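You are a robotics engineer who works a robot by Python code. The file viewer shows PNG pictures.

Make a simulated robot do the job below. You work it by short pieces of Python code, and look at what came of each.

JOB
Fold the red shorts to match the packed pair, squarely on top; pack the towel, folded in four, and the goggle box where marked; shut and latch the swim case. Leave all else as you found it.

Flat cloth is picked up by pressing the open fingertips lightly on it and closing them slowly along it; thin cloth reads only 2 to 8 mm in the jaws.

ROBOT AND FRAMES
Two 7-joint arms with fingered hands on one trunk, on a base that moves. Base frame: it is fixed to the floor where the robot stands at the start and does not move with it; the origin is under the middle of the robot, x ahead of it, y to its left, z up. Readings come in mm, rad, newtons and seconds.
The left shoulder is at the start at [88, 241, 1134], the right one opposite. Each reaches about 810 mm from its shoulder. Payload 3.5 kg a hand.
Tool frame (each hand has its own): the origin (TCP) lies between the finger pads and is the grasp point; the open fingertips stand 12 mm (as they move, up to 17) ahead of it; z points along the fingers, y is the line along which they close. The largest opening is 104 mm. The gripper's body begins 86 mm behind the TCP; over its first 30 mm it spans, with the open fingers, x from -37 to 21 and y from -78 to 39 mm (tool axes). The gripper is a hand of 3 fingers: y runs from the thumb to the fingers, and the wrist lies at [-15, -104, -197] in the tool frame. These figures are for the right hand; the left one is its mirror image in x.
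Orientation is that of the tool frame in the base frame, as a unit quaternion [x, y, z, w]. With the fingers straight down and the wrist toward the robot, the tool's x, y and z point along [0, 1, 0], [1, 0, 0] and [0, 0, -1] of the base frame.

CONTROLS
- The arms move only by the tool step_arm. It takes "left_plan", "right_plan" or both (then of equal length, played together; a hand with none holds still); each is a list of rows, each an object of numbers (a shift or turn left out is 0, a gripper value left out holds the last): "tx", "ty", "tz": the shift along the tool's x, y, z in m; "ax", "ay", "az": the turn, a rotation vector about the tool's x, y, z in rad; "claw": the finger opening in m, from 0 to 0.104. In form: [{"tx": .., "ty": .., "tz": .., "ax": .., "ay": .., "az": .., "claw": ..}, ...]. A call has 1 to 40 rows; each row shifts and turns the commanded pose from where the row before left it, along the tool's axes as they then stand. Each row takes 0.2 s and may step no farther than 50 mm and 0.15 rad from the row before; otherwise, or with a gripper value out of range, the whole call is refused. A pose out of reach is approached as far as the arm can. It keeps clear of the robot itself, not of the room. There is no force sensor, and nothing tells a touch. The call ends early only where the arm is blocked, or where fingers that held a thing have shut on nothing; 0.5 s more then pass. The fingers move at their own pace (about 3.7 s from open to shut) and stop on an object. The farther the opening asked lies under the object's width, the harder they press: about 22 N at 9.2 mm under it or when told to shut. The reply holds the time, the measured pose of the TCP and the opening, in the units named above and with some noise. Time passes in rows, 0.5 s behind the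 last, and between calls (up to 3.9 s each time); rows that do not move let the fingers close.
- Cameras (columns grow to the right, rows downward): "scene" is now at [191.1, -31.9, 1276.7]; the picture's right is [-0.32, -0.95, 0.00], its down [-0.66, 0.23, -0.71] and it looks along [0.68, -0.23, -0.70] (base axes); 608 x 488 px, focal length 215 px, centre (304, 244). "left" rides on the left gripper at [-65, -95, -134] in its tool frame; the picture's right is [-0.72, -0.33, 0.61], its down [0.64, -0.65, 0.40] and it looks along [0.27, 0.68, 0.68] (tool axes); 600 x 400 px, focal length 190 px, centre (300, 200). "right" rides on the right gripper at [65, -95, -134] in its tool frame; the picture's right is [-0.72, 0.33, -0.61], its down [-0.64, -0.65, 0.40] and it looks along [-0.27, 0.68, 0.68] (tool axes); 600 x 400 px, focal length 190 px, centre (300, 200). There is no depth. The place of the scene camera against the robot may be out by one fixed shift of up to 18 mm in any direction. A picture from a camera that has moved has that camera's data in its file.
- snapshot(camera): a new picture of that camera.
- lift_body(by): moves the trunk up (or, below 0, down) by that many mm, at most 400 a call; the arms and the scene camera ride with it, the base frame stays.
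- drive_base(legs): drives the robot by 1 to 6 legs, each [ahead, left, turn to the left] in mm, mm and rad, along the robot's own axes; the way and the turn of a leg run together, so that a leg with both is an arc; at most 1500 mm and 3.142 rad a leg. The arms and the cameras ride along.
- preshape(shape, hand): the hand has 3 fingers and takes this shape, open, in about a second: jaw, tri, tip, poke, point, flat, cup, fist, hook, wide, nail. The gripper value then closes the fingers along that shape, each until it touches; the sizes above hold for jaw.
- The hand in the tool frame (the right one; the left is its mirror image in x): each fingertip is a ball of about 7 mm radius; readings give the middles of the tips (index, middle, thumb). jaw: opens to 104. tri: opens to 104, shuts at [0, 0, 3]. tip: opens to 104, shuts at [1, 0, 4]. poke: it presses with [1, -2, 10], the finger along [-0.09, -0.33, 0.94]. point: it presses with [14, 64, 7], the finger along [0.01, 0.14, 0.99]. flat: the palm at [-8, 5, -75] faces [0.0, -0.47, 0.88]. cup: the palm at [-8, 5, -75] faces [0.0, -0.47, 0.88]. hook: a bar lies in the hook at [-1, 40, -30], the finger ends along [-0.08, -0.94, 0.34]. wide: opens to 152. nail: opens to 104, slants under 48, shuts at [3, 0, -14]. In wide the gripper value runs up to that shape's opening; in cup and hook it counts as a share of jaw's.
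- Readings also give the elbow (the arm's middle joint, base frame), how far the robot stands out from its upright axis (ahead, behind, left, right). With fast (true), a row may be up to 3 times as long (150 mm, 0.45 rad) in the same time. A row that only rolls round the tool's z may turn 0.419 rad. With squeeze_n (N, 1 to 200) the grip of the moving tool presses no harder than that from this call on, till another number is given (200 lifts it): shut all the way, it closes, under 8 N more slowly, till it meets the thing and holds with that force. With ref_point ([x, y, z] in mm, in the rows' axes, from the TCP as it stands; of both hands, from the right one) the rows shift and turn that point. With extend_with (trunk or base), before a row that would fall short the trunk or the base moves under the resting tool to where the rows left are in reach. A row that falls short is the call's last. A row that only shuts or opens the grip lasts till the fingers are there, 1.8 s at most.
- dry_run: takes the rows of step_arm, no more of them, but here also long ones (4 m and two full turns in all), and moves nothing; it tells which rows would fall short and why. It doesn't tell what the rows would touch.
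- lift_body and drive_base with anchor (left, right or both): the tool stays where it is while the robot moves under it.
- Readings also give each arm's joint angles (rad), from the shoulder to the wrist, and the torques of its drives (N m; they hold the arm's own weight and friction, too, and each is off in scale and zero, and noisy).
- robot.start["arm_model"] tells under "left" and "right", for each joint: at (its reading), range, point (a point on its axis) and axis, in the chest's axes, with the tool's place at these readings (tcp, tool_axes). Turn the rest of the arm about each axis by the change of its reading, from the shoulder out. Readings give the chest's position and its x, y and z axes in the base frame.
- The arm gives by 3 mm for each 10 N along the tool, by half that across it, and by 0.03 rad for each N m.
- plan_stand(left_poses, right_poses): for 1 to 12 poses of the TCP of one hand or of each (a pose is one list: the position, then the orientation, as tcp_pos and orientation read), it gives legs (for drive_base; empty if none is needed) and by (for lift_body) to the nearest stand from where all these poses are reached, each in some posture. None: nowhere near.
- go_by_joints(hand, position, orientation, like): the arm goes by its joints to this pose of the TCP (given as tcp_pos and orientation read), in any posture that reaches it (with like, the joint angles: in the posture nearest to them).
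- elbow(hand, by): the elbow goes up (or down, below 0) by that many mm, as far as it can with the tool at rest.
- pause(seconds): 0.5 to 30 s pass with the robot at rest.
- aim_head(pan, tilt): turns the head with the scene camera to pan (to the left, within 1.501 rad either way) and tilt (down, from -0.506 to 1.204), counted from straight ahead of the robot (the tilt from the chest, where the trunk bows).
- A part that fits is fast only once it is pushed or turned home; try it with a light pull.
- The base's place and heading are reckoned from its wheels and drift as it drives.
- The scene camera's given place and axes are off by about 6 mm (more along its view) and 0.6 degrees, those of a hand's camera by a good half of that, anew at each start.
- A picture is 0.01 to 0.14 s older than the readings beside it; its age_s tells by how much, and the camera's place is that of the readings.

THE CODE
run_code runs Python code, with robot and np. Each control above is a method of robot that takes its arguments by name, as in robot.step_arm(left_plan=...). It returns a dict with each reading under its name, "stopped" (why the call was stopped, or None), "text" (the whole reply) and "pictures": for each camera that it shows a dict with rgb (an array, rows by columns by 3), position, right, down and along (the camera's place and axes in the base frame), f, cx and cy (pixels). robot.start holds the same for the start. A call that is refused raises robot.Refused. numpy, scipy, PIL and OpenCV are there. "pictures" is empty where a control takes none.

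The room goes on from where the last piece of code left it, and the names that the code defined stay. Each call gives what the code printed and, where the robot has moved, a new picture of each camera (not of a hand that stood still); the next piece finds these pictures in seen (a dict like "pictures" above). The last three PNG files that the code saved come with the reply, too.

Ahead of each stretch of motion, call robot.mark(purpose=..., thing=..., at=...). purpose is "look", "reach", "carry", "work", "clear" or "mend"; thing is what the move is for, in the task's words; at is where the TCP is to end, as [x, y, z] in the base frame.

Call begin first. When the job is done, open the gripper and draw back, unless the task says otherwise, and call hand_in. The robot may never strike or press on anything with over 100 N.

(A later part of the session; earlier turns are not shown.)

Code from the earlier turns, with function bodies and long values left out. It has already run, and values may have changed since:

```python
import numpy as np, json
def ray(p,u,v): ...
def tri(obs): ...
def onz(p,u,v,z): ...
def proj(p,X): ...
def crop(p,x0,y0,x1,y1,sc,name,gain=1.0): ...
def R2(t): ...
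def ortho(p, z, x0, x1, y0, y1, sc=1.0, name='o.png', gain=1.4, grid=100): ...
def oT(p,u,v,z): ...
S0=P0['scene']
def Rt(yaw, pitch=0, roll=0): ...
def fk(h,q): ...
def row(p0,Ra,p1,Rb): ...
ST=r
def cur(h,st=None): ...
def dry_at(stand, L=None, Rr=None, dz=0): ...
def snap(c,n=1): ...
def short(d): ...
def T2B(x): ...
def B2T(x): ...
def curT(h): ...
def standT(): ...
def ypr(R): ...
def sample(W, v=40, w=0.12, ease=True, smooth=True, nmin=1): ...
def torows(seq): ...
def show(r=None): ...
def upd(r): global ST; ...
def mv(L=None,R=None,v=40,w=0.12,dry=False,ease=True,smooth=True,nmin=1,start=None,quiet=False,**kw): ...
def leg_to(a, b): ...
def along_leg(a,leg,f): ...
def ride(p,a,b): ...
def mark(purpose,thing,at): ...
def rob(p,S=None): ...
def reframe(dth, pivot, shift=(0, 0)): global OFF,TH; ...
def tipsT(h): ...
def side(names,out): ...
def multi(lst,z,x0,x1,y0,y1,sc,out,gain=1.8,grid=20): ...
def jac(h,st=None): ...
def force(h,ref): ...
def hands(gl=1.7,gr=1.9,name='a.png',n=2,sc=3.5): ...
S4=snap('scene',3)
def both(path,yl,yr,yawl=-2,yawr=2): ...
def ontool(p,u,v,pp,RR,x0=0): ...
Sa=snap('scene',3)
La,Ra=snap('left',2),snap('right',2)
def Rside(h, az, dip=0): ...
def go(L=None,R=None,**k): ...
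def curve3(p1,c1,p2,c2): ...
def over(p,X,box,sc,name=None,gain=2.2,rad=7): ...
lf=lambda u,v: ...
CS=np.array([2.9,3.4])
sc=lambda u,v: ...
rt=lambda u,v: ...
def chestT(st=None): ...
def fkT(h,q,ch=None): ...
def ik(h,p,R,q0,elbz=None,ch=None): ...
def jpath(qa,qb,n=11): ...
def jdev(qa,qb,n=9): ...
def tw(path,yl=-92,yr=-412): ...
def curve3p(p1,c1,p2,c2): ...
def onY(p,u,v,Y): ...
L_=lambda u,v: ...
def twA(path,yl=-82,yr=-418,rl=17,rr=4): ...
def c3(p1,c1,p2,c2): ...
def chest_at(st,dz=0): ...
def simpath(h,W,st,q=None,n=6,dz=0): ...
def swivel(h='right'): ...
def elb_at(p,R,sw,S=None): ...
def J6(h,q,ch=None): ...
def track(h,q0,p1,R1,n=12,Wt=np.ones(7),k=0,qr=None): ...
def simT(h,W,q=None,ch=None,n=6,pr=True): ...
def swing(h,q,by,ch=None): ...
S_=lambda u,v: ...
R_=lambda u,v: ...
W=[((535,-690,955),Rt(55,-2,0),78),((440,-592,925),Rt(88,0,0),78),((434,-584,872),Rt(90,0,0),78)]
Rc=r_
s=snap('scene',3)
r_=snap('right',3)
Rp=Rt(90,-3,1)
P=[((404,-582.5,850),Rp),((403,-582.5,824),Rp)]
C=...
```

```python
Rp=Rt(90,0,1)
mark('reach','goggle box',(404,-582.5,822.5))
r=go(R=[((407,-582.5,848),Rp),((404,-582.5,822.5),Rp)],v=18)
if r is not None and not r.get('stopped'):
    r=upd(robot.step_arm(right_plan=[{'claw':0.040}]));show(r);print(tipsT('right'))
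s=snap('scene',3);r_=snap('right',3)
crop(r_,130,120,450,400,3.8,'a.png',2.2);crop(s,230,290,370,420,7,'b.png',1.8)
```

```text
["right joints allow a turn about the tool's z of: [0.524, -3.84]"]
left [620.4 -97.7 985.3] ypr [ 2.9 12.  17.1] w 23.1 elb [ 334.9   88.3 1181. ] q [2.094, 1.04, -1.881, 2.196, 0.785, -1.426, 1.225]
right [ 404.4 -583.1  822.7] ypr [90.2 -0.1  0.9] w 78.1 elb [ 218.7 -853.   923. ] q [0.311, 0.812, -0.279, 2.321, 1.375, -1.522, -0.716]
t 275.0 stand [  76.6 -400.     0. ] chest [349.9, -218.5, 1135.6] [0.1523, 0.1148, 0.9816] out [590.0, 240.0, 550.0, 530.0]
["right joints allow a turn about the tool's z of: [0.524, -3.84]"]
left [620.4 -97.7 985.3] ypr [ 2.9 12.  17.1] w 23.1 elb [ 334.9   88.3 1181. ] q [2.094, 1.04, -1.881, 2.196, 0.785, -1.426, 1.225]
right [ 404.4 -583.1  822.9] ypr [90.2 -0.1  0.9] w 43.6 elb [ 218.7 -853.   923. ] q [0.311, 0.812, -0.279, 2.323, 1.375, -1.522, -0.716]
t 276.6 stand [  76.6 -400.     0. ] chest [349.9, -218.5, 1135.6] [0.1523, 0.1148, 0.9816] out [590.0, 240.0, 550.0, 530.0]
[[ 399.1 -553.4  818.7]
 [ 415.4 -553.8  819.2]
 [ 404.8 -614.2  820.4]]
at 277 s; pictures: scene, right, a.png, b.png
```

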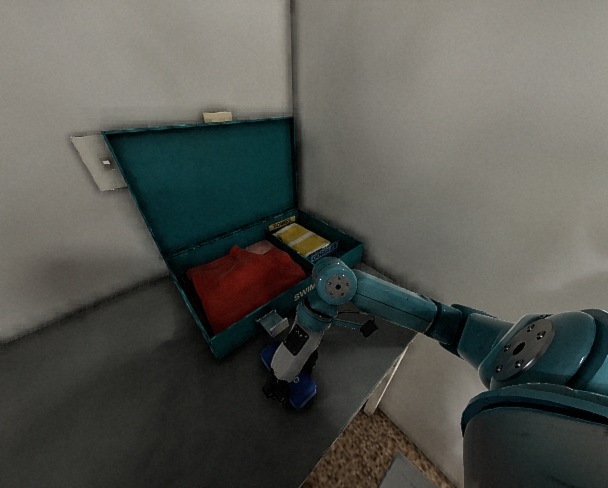

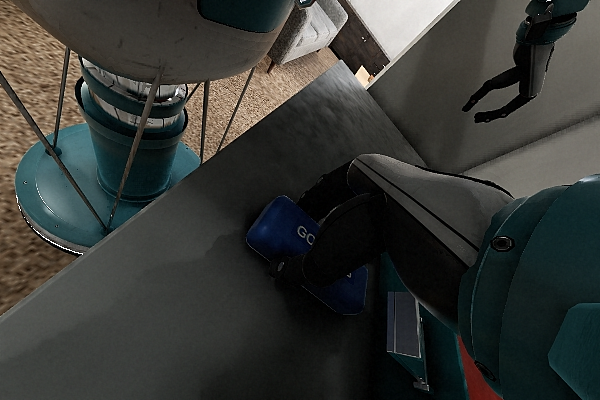

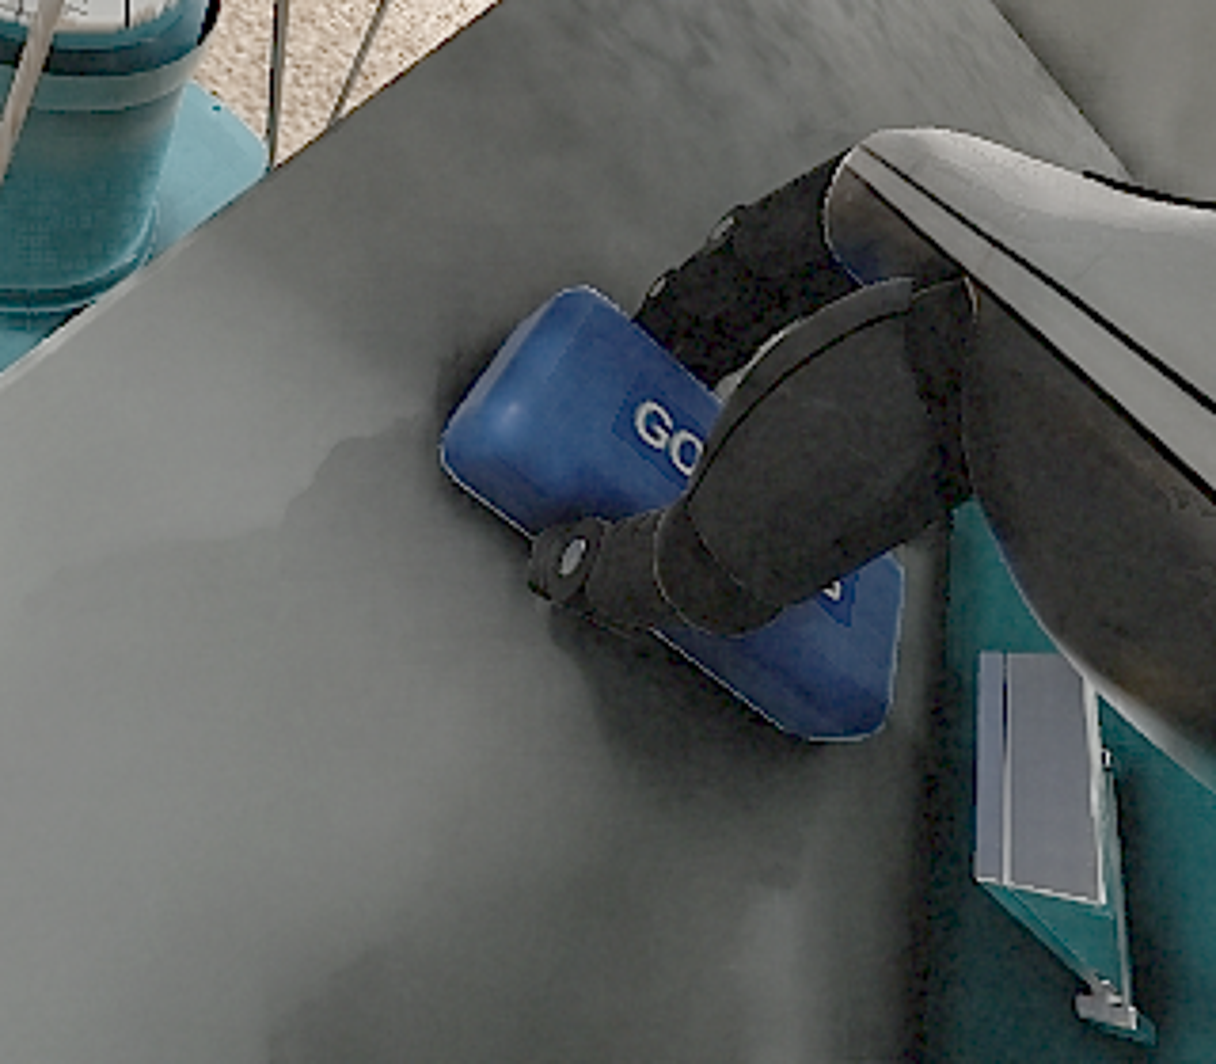

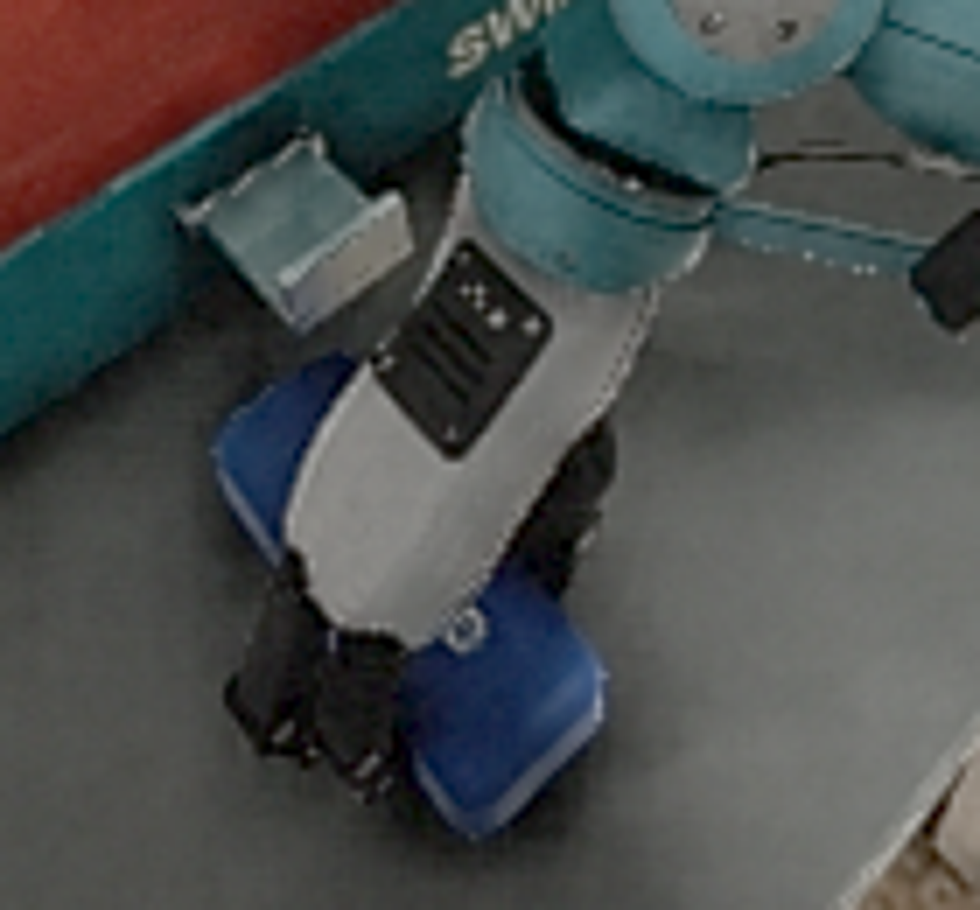

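```python
C=[((403,-592,833),Rt(86,-2,1)),((420,-655,838),Rt(60,-4,1)),((468,-735,900),Rt(35,-5,1)),((540,-820,945),Rt(12,-5,2)),((612,-884,922),Rt(0,-5,6))]
simT('right',C);q1=swing('right',np.array(ST['right_joint angles']),-22);print('lowered',fkT('right',q1)[2][3].round());simT('right',C,q=q1)
mark('carry','goggle box',(612,-884,851))
r=upd(robot.step_arm(right_plan=[{'claw':0.032}]));show(r)
r=go(R=C[:3],v=30,w=0.12)
if r is not None: simT('right',C[3:])
```

```text
r [ 403 -592  833] [ 0.3  0.8 -0.2  2.4  1.4 -1.5 -0.6] err 0 elb [ 217. -859.  930.] wr [ 415. -691. 1034.]
r [ 420 -655  838] [ 0.   0.9  0.1  2.4  1.3 -1.4 -0.4] err 0 elb [ 166. -883.  952.] wr [ 391. -743. 1042.]
r [ 468 -735  900] [ 0.1  1.   0.3  2.3  1.3 -1.5 -0.1] err 0 elb [ 178. -901.  980.] wr [ 407. -800. 1105.]
r [ 540 -820  945] [ 0.4  1.1  0.2  2.   1.3 -1.5  0.1] err 0 elb [ 217. -917. 1022.] wr [ 460. -860. 1150.]
r [ 612 -884  922] [ 0.7  1.1 -0.1  1.6  1.1 -1.4  0.1] err 0 elb [ 267. -901. 1018.] wr [ 525. -920. 1125.]
lowered [ 214. -830.  901.]
r [ 403 -592  833] [ 0.3  0.7 -0.2  2.4  1.3 -1.6 -0.7] err 0 elb [ 212. -836.  906.] wr [ 415. -691. 1034.]
r [ 420 -655  838] [ 0.1  0.8  0.1  2.4  1.2 -1.6 -0.4] err 0 elb [ 166. -853.  918.] wr [ 391. -743. 1042.]
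r [ 468 -735  900] [ 0.2  0.9  0.3  2.3  1.2 -1.7 -0.1] err 0 elb [ 191. -876.  945.] wr [ 407. -800. 1105.]
r [ 540 -820  945] [ 0.5  1.   0.2  2.   1.2 -1.7  0.1] err 0 elb [ 236. -895.  985.] wr [ 460. -860. 1150.]
r [ 612 -884  922] [ 0.7  0.9  0.   1.6  1.  -1.6  0. ] err 0 elb [ 280. -884.  995.] wr [ 525. -920. 1125.]
["right joints allow a turn about the tool's z of: [0.524, -3.84]"]
left [620.4 -97.7 985.3] ypr [ 2.9 12.  17.1] w 23.1 elb [ 334.9   88.3 1181. ] q [2.094, 1.04, -1.881, 2.196, 0.785, -1.426, 1.225]
right [ 404.4 -583.1  822.8] ypr [90.2 -0.1  0.9] w 43.6 elb [ 218.7 -853.   923. ] q [0.311, 0.812, -0.279, 2.323, 1.375, -1.522, -0.716]
t 277.1 stand [  76.6 -400.     0. ] chest [349.9, -218.5, 1135.6] [0.1523, 0.1148, 0.9816] out [590.0, 240.0, 550.0, 530.0]
["right joints allow a turn about the tool's z of: [0.698, -3.316]"]
left [620.3 -97.8 985.3] ypr [ 2.9 12.  17.1] w 23.1 elb [ 334.9   88.3 1181. ] q [2.093, 1.04, -1.881, 2.196, 0.785, -1.426, 1.225]
right [ 467.6 -735.   900.8] ypr [34.9 -4.7  0.9] w 41.4 elb [ 177.4 -899.5  978. ] q [0.091, 1.011, 0.333, 2.299, 1.311, -1.52, -0.068]
t 279.9 stand [  76.6 -400.     0. ] chest [349.7, -218.7, 1136.0] [0.152, 0.1145, 0.9817] out [590.0, 240.0, 550.0, 580.0]
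r [ 540 -820  945] [ 0.4  1.1  0.2  2.   1.3 -1.5  0.1] err 0 elb [ 218. -916. 1021.] wr [ 460. -860. 1150.]
r [ 612 -884  922] [ 0.7  1.1 -0.1  1.5  1.1 -1.5  0.1] err 0 elb [ 268. -900. 1017.] wr [ 525. -920. 1125.]
at 280 s; pictures: scene, right
```

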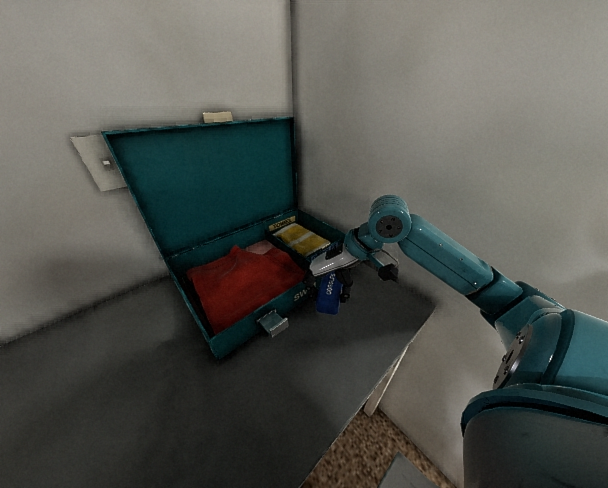

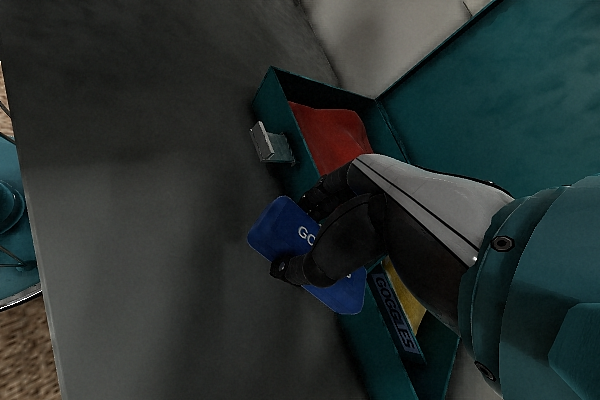

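```python
r=upd(robot.elbow(hand='right',by=-28));show(r)
C2=[((535,-815,945),Rt(13,-5,2)),((605,-880,935),Rt(1,-5,5)),((612,-884,905),Rt(0,-5,8))]
simT('right',C2+[((612,-884,851),Rt(0,-5,12))])
r=go(R=C2,v=32,w=0.12)
ref=dict(ST)
s=snap('scene',3);r_=snap('right',3)
crop(r_,100,100,420,400,3.6,'a.png',2.4);crop(s,270,170,400,300,8,'b.png',1.9)
```

```text
left [620.4 -97.7 985. ] ypr [ 2.9 12.  17.1] w 23.1 elb [ 334.9   88.3 1181. ] q [2.093, 1.04, -1.881, 2.196, 0.785, -1.426, 1.225]
right [ 467.6 -735.   900.3] ypr [34.9 -4.8  1. ] w 41.4 elb [ 187.6 -880.9  950. ] q [0.159, 0.895, 0.342, 2.299, 1.265, -1.642, -0.106]
t 280.7 stand [  76.6 -400.     0. ] chest [349.8, -218.6, 1135.8] [0.1522, 0.1146, 0.9817] out [590.0, 240.0, 550.0, 560.0]
r [ 535 -815  945] [ 0.4  1.   0.2  2.   1.2 -1.7  0.1] err 0 elb [ 230. -899.  990.] wr [ 455. -856. 1150.]
r [ 605 -880  935] [ 0.7  1.   0.   1.6  1.1 -1.6  0. ] err 0 elb [ 274. -891. 1004.] wr [ 518. -914. 1139.]
r [ 612 -884  905] [ 0.7  0.9  0.   1.5  1.1 -1.5  0. ] err 0 elb [ 273. -886.  992.] wr [ 525. -926. 1107.]
r [ 612 -884  851] [ 0.6  0.9  0.1  1.4  1.1 -1.4 -0.1] err 0 elb [ 264. -876.  970.] wr [ 524. -940. 1049.]
["right joints allow a turn about the tool's z of: [2.443, -1.222]"]
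left [620.4 -97.9 985.3] ypr [ 2.9 12.  17.1] w 23.1 elb [ 334.9   88.3 1181. ] q [2.093, 1.04, -1.881, 2.196, 0.785, -1.426, 1.225]
right [ 612.2 -884.6  904.5] ypr [-0.1 -5.1  7.9] w 41.4 elb [ 271.5 -887.7  995. ] q [0.681, 0.967, 0.019, 1.517, 1.08, -1.491, 0.021]
t 283.0 stand [  76.6 -400.     0. ] chest [349.9, -218.6, 1135.9] [0.1522, 0.1146, 0.9817] out [600.0, 240.0, 550.0, 580.0]
at 283 s; pictures: scene, right, a.png, b.png
```

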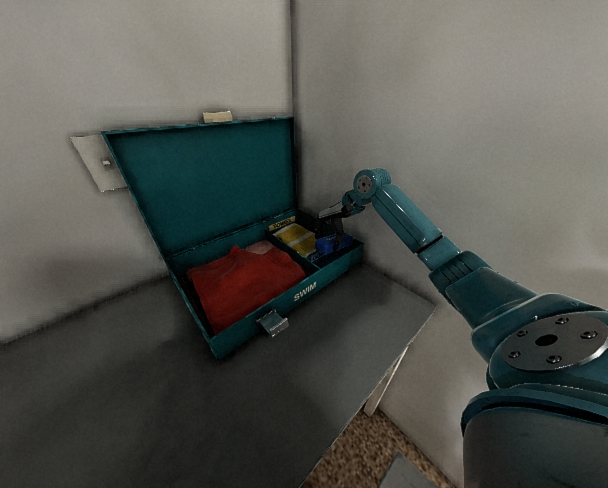

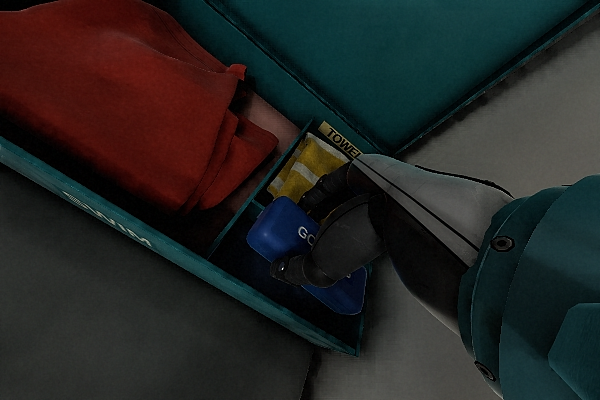

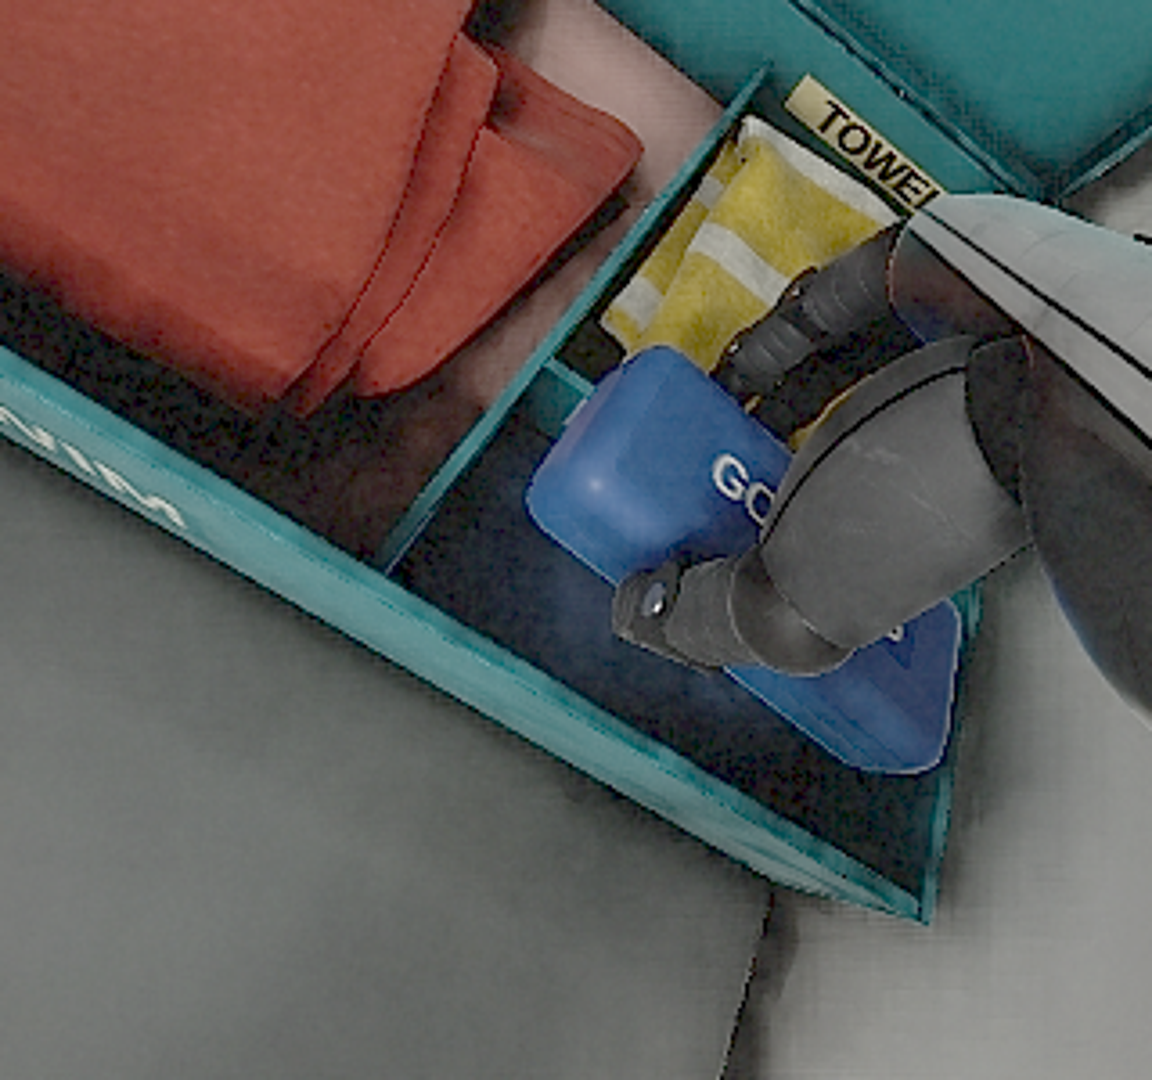

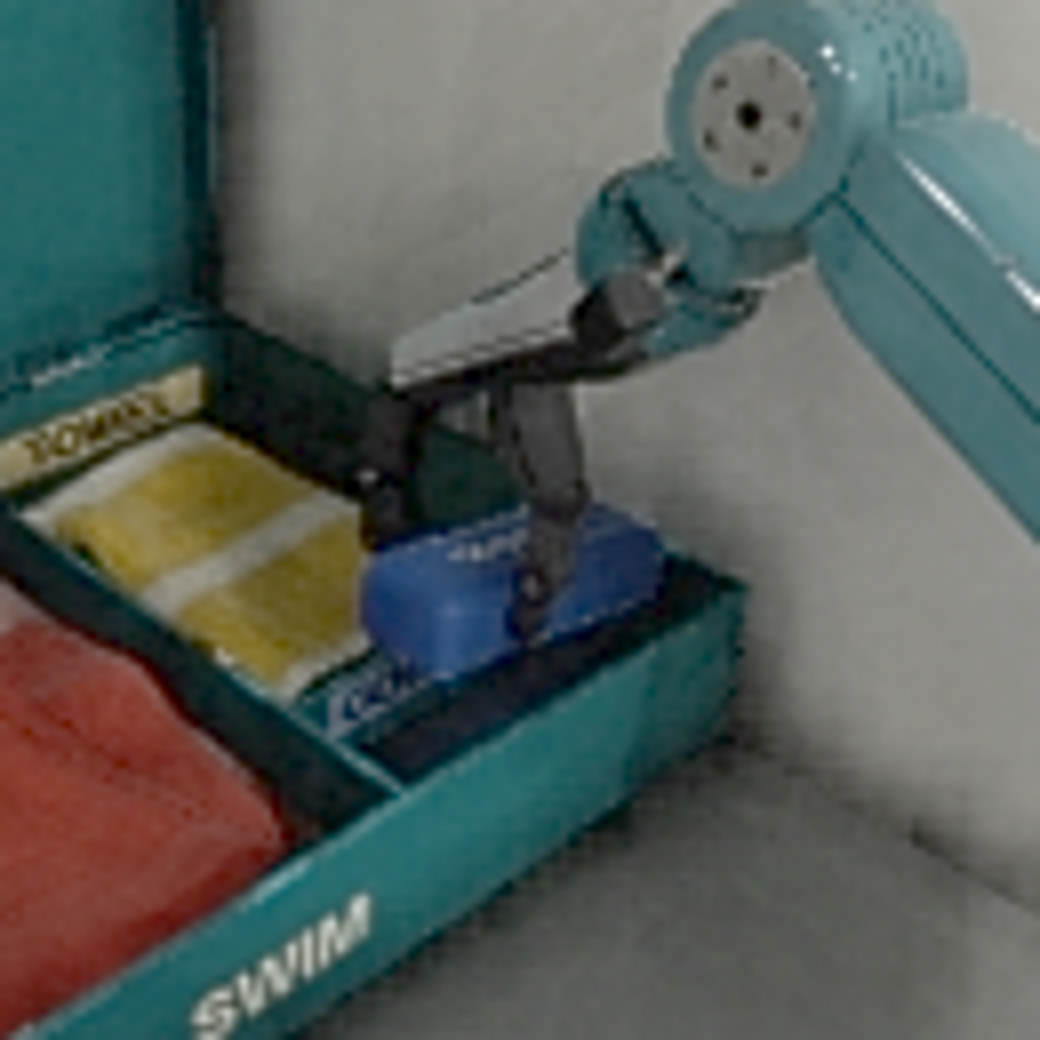

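```python
R_=lambda u,v:(r_,100+u/3.6,100+v/3.6);S_=lambda u,v:(s,270+u/8+CS[0],170+v/8+CS[1])
print('front rim inner',[oT(*R_(u,v),880).round() for u,v in[(5,348),(390,578),(915,905)]],'right rim inner',[oT(*R_(u,v),880).round() for u,v in[(920,905),(965,600)]])
print('divider top front edge',[oT(*R_(u,v),848).round() for u,v in[(548,368),(585,398)]],'long div right edge',[oT(*R_(u,v),848).round() for u,v in[(392,572),(550,365)]])
p,R=curT('right')
for n,o in [('thumb IP pin',[R_(655,598),S_(532,588)]),('index PIP',[R_(798,285),S_(368,478)])]:
    x,e=tri(o);print(n,((B2T(x)-p)@R).round(),e.round(1))
print(((tipsT('right')-p)@R).round(1))
def tool_on_x(pic,u,v,x0):
    o,d=ray(pic,u,v);o2=(B2T(o)-p)@R;d2=(B2T(o+d)-B2T(o))@R;return (o2+d2*(x0-o2[0])/d2[0]).round()
print('thumb outer from scene',[tool_on_x(*S_(u,v),-5) for u,v in[(545,625),(562,590),(580,540),(590,500),(580,440),(572,390)]])
```

```text
front rim inner [array([ 563., -746.,  880.]), array([ 563., -835.,  880.]), array([ 560., -995.,  880.])] right rim inner [array([ 561., -996.,  880.]), array([ 648., -995.,  880.])]
divider top front edge [array([ 650., -834.,  848.]), array([ 648., -850.,  848.])] long div right edge [array([ 571., -834.,  848.]), array([ 651., -834.,  848.])]
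thumb IP pin [  0. -36.  -6.] [3.6 3.6]
index PIP [ 16.  37. -33.] [6.4 6.4]
[[  5.1  29.7   4.2]
 [-11.2  29.2   3.5]
 [ -1.  -32.4   2.7]]
thumb outer from scene [array([ -5., -45.,   9.]), array([ -5., -51.,  -8.]), array([ -5., -55., -31.]), array([ -5., -57., -47.]), array([ -5., -49., -67.]), array([ -5., -43., -84.])]
at 283 s; pictures: none, as the robot has not moved
```

```python
r=go(R=[((611.5,-884,872),Rt(0,-6,11)),((611.5,-884,852),Rt(0,-6,12))],v=12)
print(force('right',ref).round(1),tipsT('right'))
r_=snap('right',2);crop(r_,100,100,420,400,3.6,'a.png',2.6)
```

```text
["right joints allow a turn about the tool's z of: [2.443, -1.047]"]
left [619.4 -97.1 985.3] ypr [ 3.  11.9 17.2] w 23.1 elb [ 334.9   88.3 1181. ] q [2.093, 1.04, -1.883, 2.196, 0.784, -1.426, 1.225]
right [ 611.8 -883.8  859.9] ypr [ 0.2 -4.8 11.7] w 41.8 elb [ 263.8 -879.4  976. ] q [0.595, 0.918, 0.052, 1.438, 1.108, -1.393, -0.049]
t 284.6 stand [  76.6 -400.     0. ] chest [348.3, -218.7, 1136.1] [0.1506, 0.1144, 0.9819] out [600.0, 240.0, 560.0, 590.0]
[ 0.6  0.9 15.2] [[ 638.9 -876.   854.5]
 [ 638.  -894.2  852.4]
 [ 578.6 -883.7  859.9]]
at 285 s; pictures: scene, right, a.png
```

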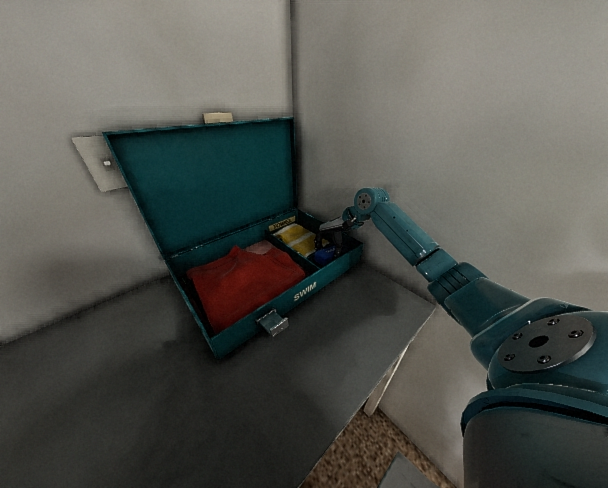

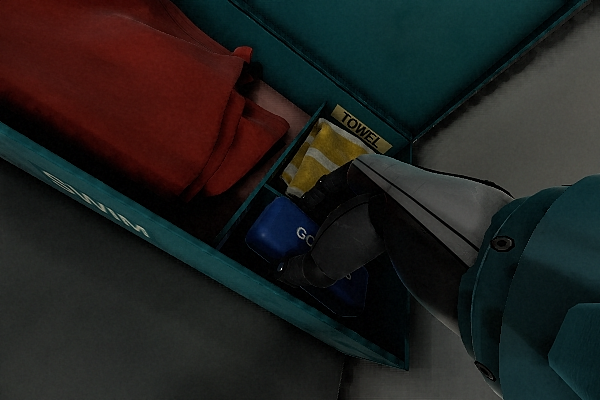

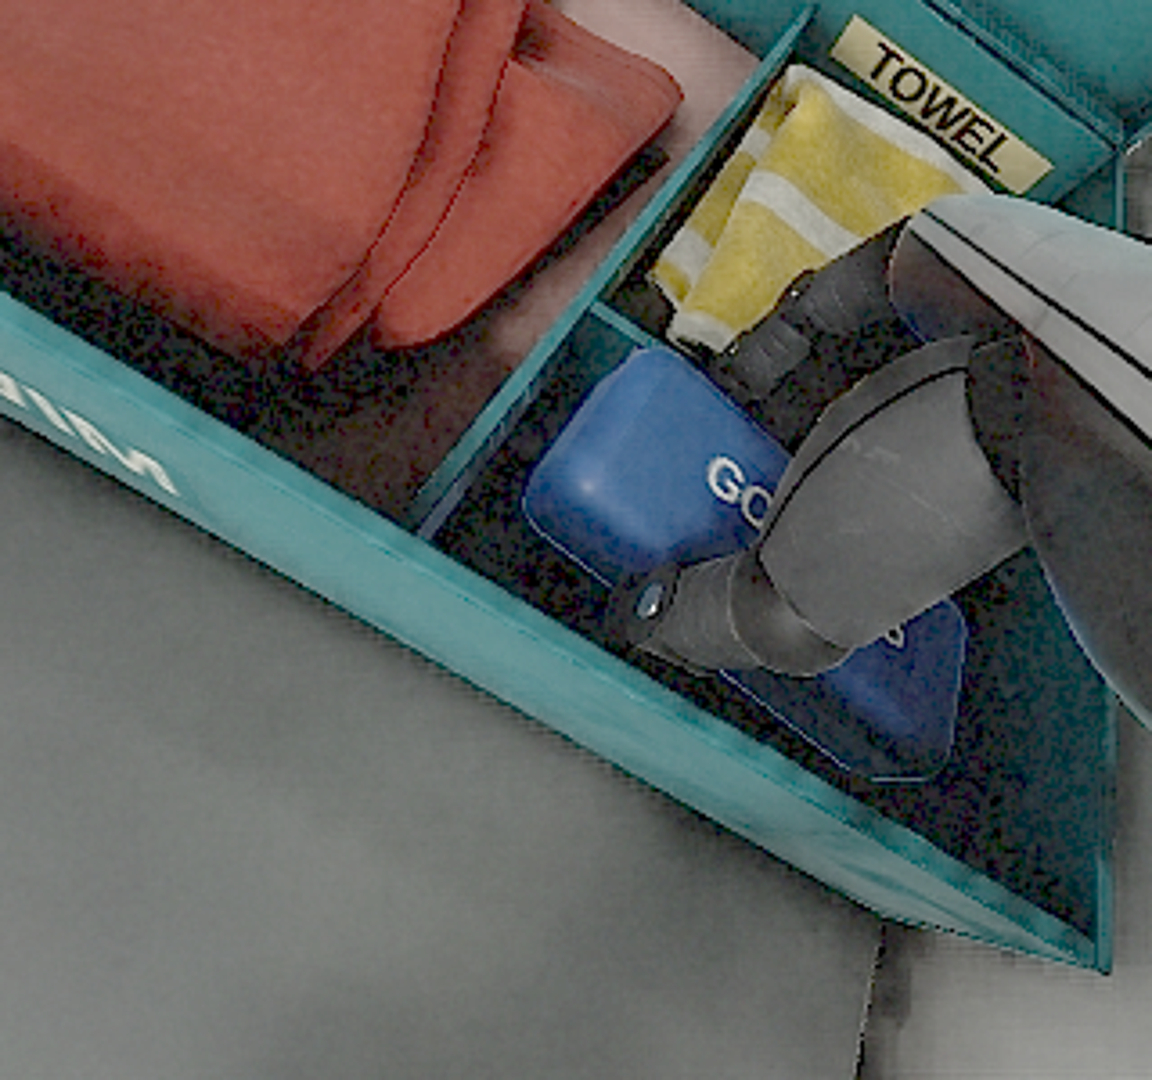

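```python
st={'right':(np.array([611.5,-884,852.]),Rt(0,-6,12))}
r=mv(R=[((610.5,-884,860),Rt(0,-6,12))],start=st,v=10,ease=False,quiet=True)
r=upd(robot.step_arm(right_plan=[{'claw':0.042},{'claw':0.045},{},{'claw':0.050}]));show(r);print(force('right',ref).round(1))
r_=snap('right',2);crop(r_,100,100,420,400,3.6,'a.png',2.6)
```

```text
["right joints allow a turn about the tool's z of: [2.443, -1.047]"]
left [620.1 -97.6 985.3] ypr [ 2.9 12.  17.1] w 23.1 elb [ 334.9   88.3 1181. ] q [2.093, 1.04, -1.881, 2.196, 0.785, -1.426, 1.225]
right [ 610.1 -883.9  861.6] ypr [ 0.2 -5.9 11.8] w 50.4 elb [ 265.4 -880.6  979. ] q [0.609, 0.925, 0.044, 1.436, 1.11, -1.415, -0.04]
t 286.7 stand [  76.6 -400.     0. ] chest [349.5, -218.5, 1135.9] [0.1518, 0.1147, 0.9817] out [600.0, 240.0, 550.0, 590.0]
[2.3 0.2 3.4]
at 287 s; pictures: scene, right, a.png
```

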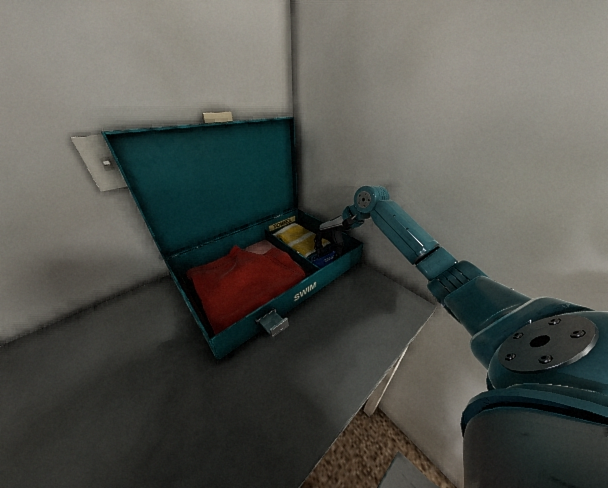

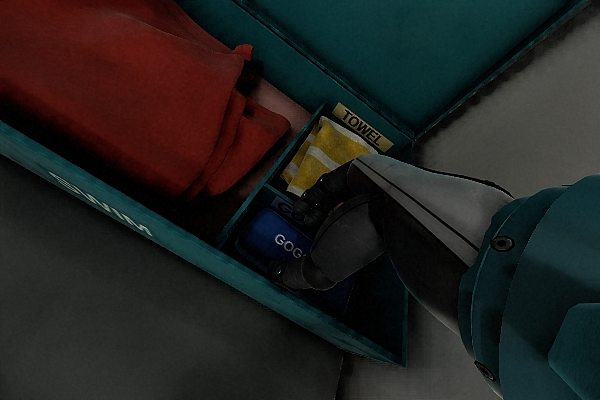

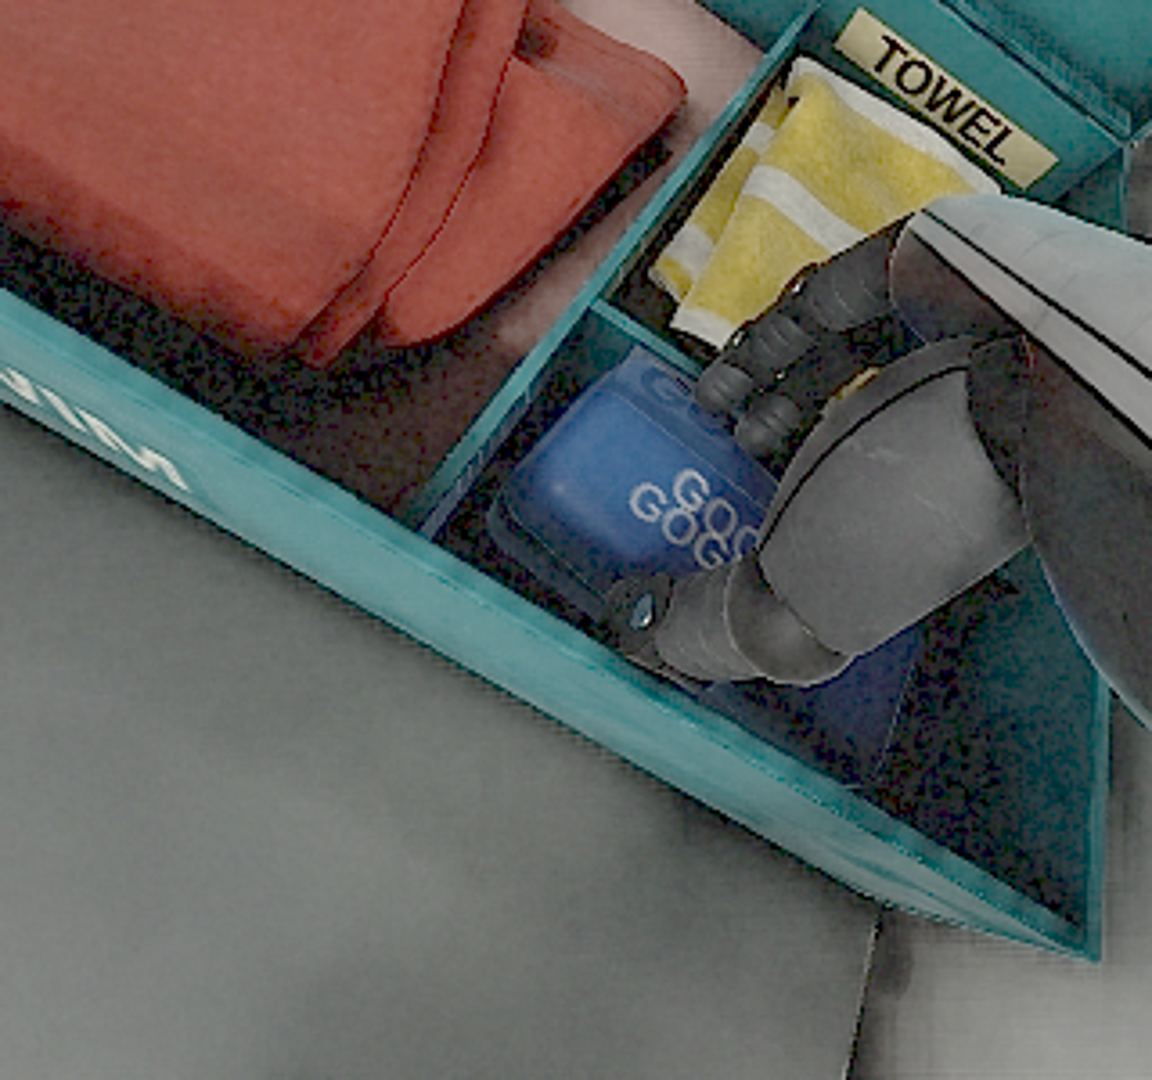

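```python
mark('clear','goggle box',(640,-800,1060))
st={'right':(np.array([610.5,-884,860.]),Rt(0,-6,12))}
W=[((611,-880,915),Rt(0,-5,8)),((622,-835,1000),Rt(0,3,2)),((650,-790,1070),Rt(0,15,0))]
simT('right',W)
r=go(R=W,v=34,start=st)
s=snap('scene',4);r_=snap('right',3)
crop(s,160,190,380,370,5.5,'a.png',1.7)
multi([r_],831,540,900,-1020,-470,2.2,'b.png',2.3,20)
```

```text
r [ 611 -880  915] [ 0.7  1.   0.   1.5  1.1 -1.5  0. ] err 0 elb [ 272. -889.  998.] wr [ 524. -922. 1117.]
r [ 622 -835 1000] [ 0.8  1.  -0.   1.8  1.  -1.6  0.2] err 0 elb [ 291. -889. 1016.] wr [ 507. -857. 1191.]
r [ 650 -790 1070] [ 1.   0.9 -0.1  1.9  0.9 -1.6  0.3] err 0 elb [ 323. -875. 1026.] wr [ 498. -805. 1234.]
["right joints allow a turn about the tool's z of: [2.967, -2.094]"]
left [620.3 -97.8 985.3] ypr [ 2.8 11.9 17.2] w 23.1 elb [ 334.9   88.3 1181. ] q [2.093, 1.04, -1.883, 2.196, 0.785, -1.426, 1.225]
right [ 649.8 -789.8 1070.8] ypr [-0.1 14.8 -0. ] w 49.7 elb [ 325.8 -873.5 1026. ] q [1.025, 0.904, -0.122, 1.895, 0.876, -1.613, 0.33]
t 289.1 stand [  76.6 -400.     0. ] chest [349.7, -218.6, 1136.2] [0.1519, 0.1145, 0.9817] out [630.0, 240.0, 550.0, 550.0]
at 289 s; pictures: scene, right, a.png, b.png
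```

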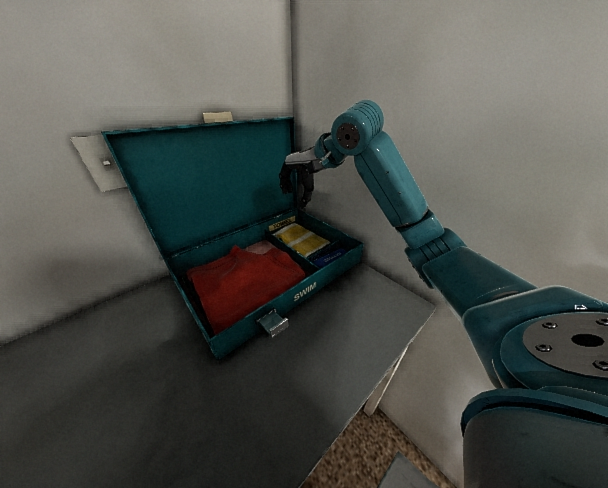

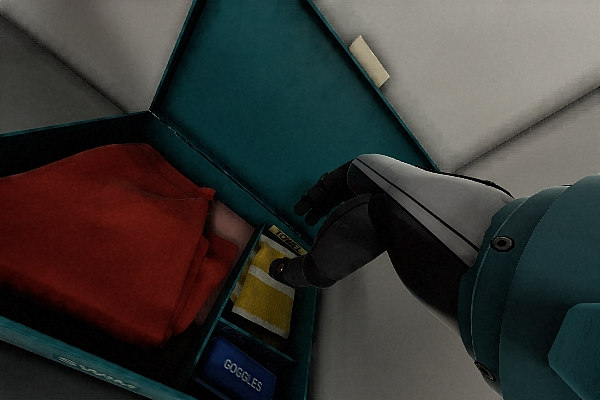

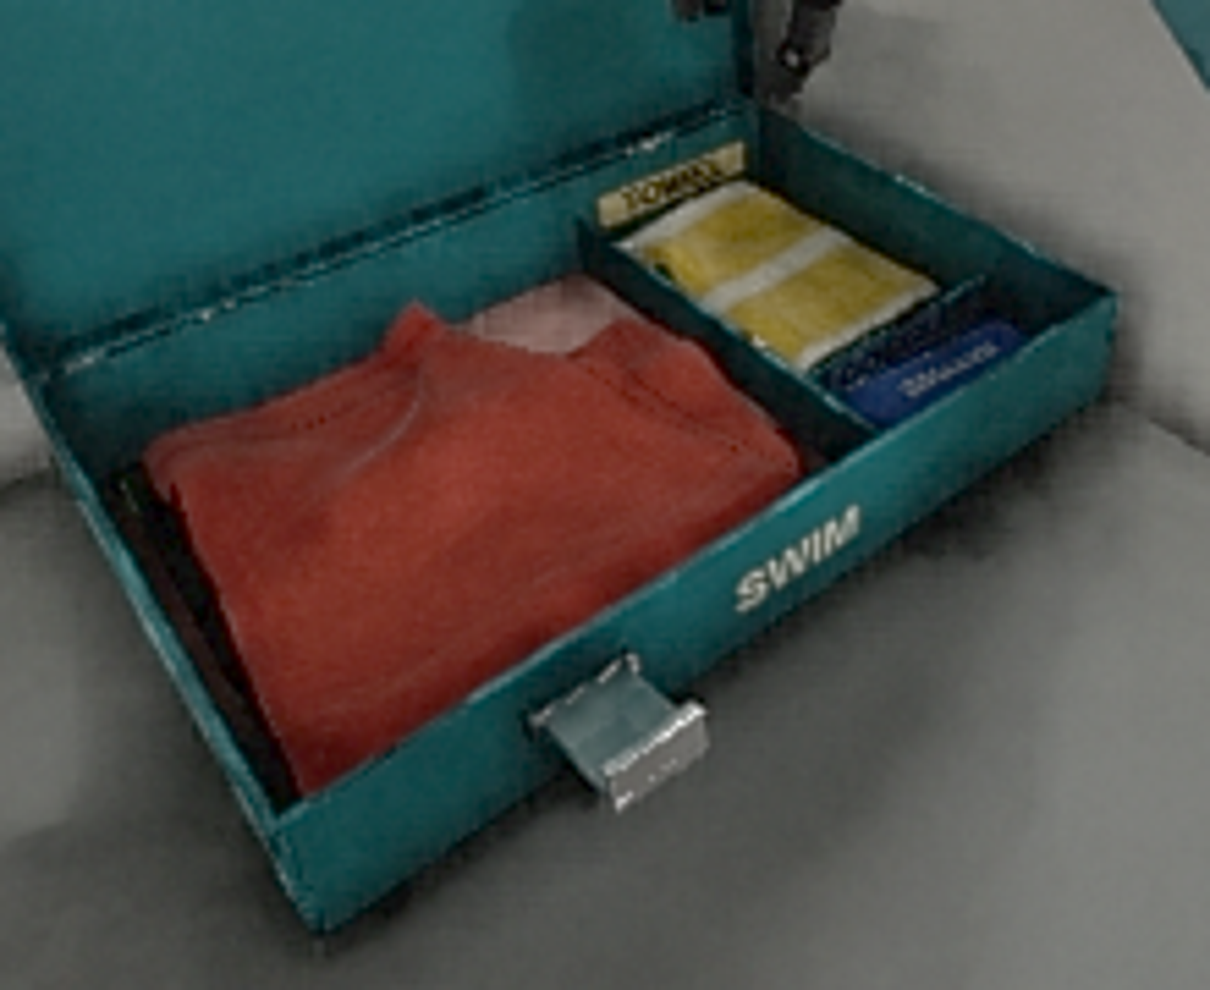

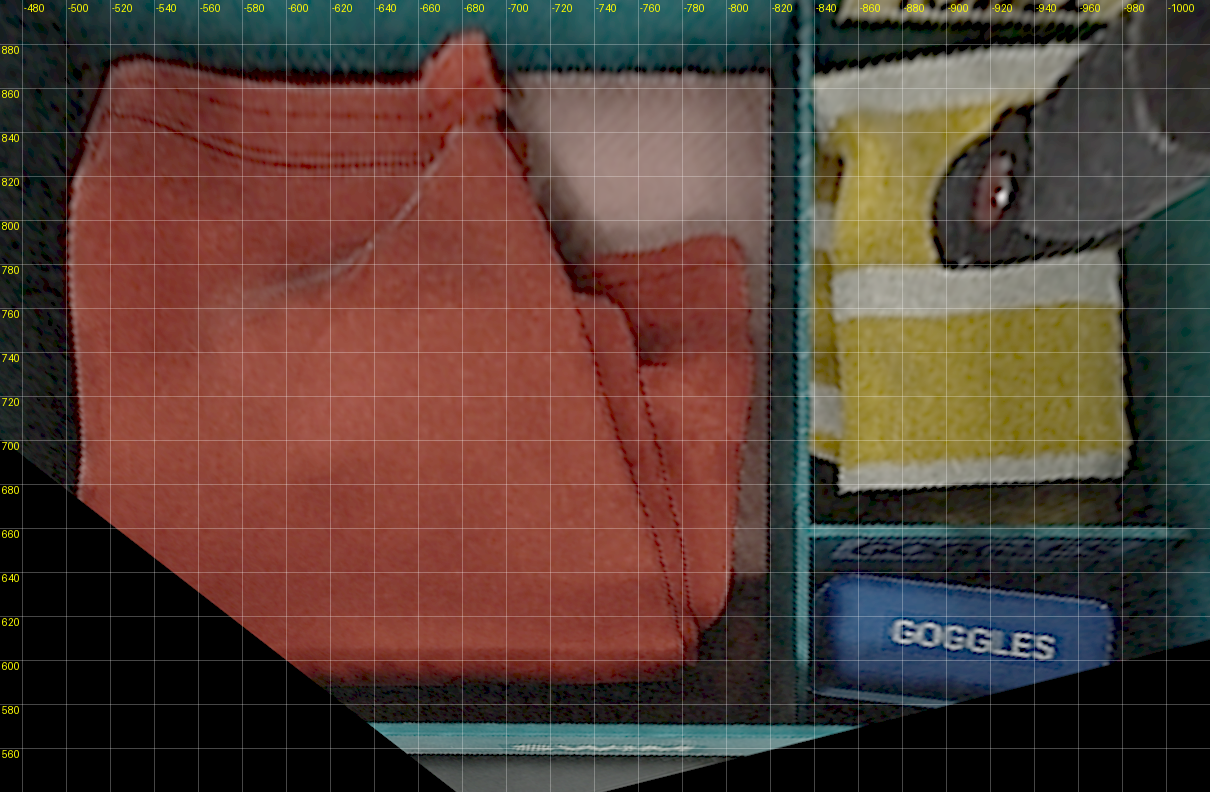

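```python
multi([Ra,La,Sa],825,560,900,-840,-470,1.6,'a.png',2.0,50)
crop(Rc,130,60,310,290,5,'b.png',2.3)
multi([S0,S4],800,250,940,-1020,120,0.75,'c.png',1.6,100)
```

```text
at 289 s; pictures: a.png, b.png, c.png
```

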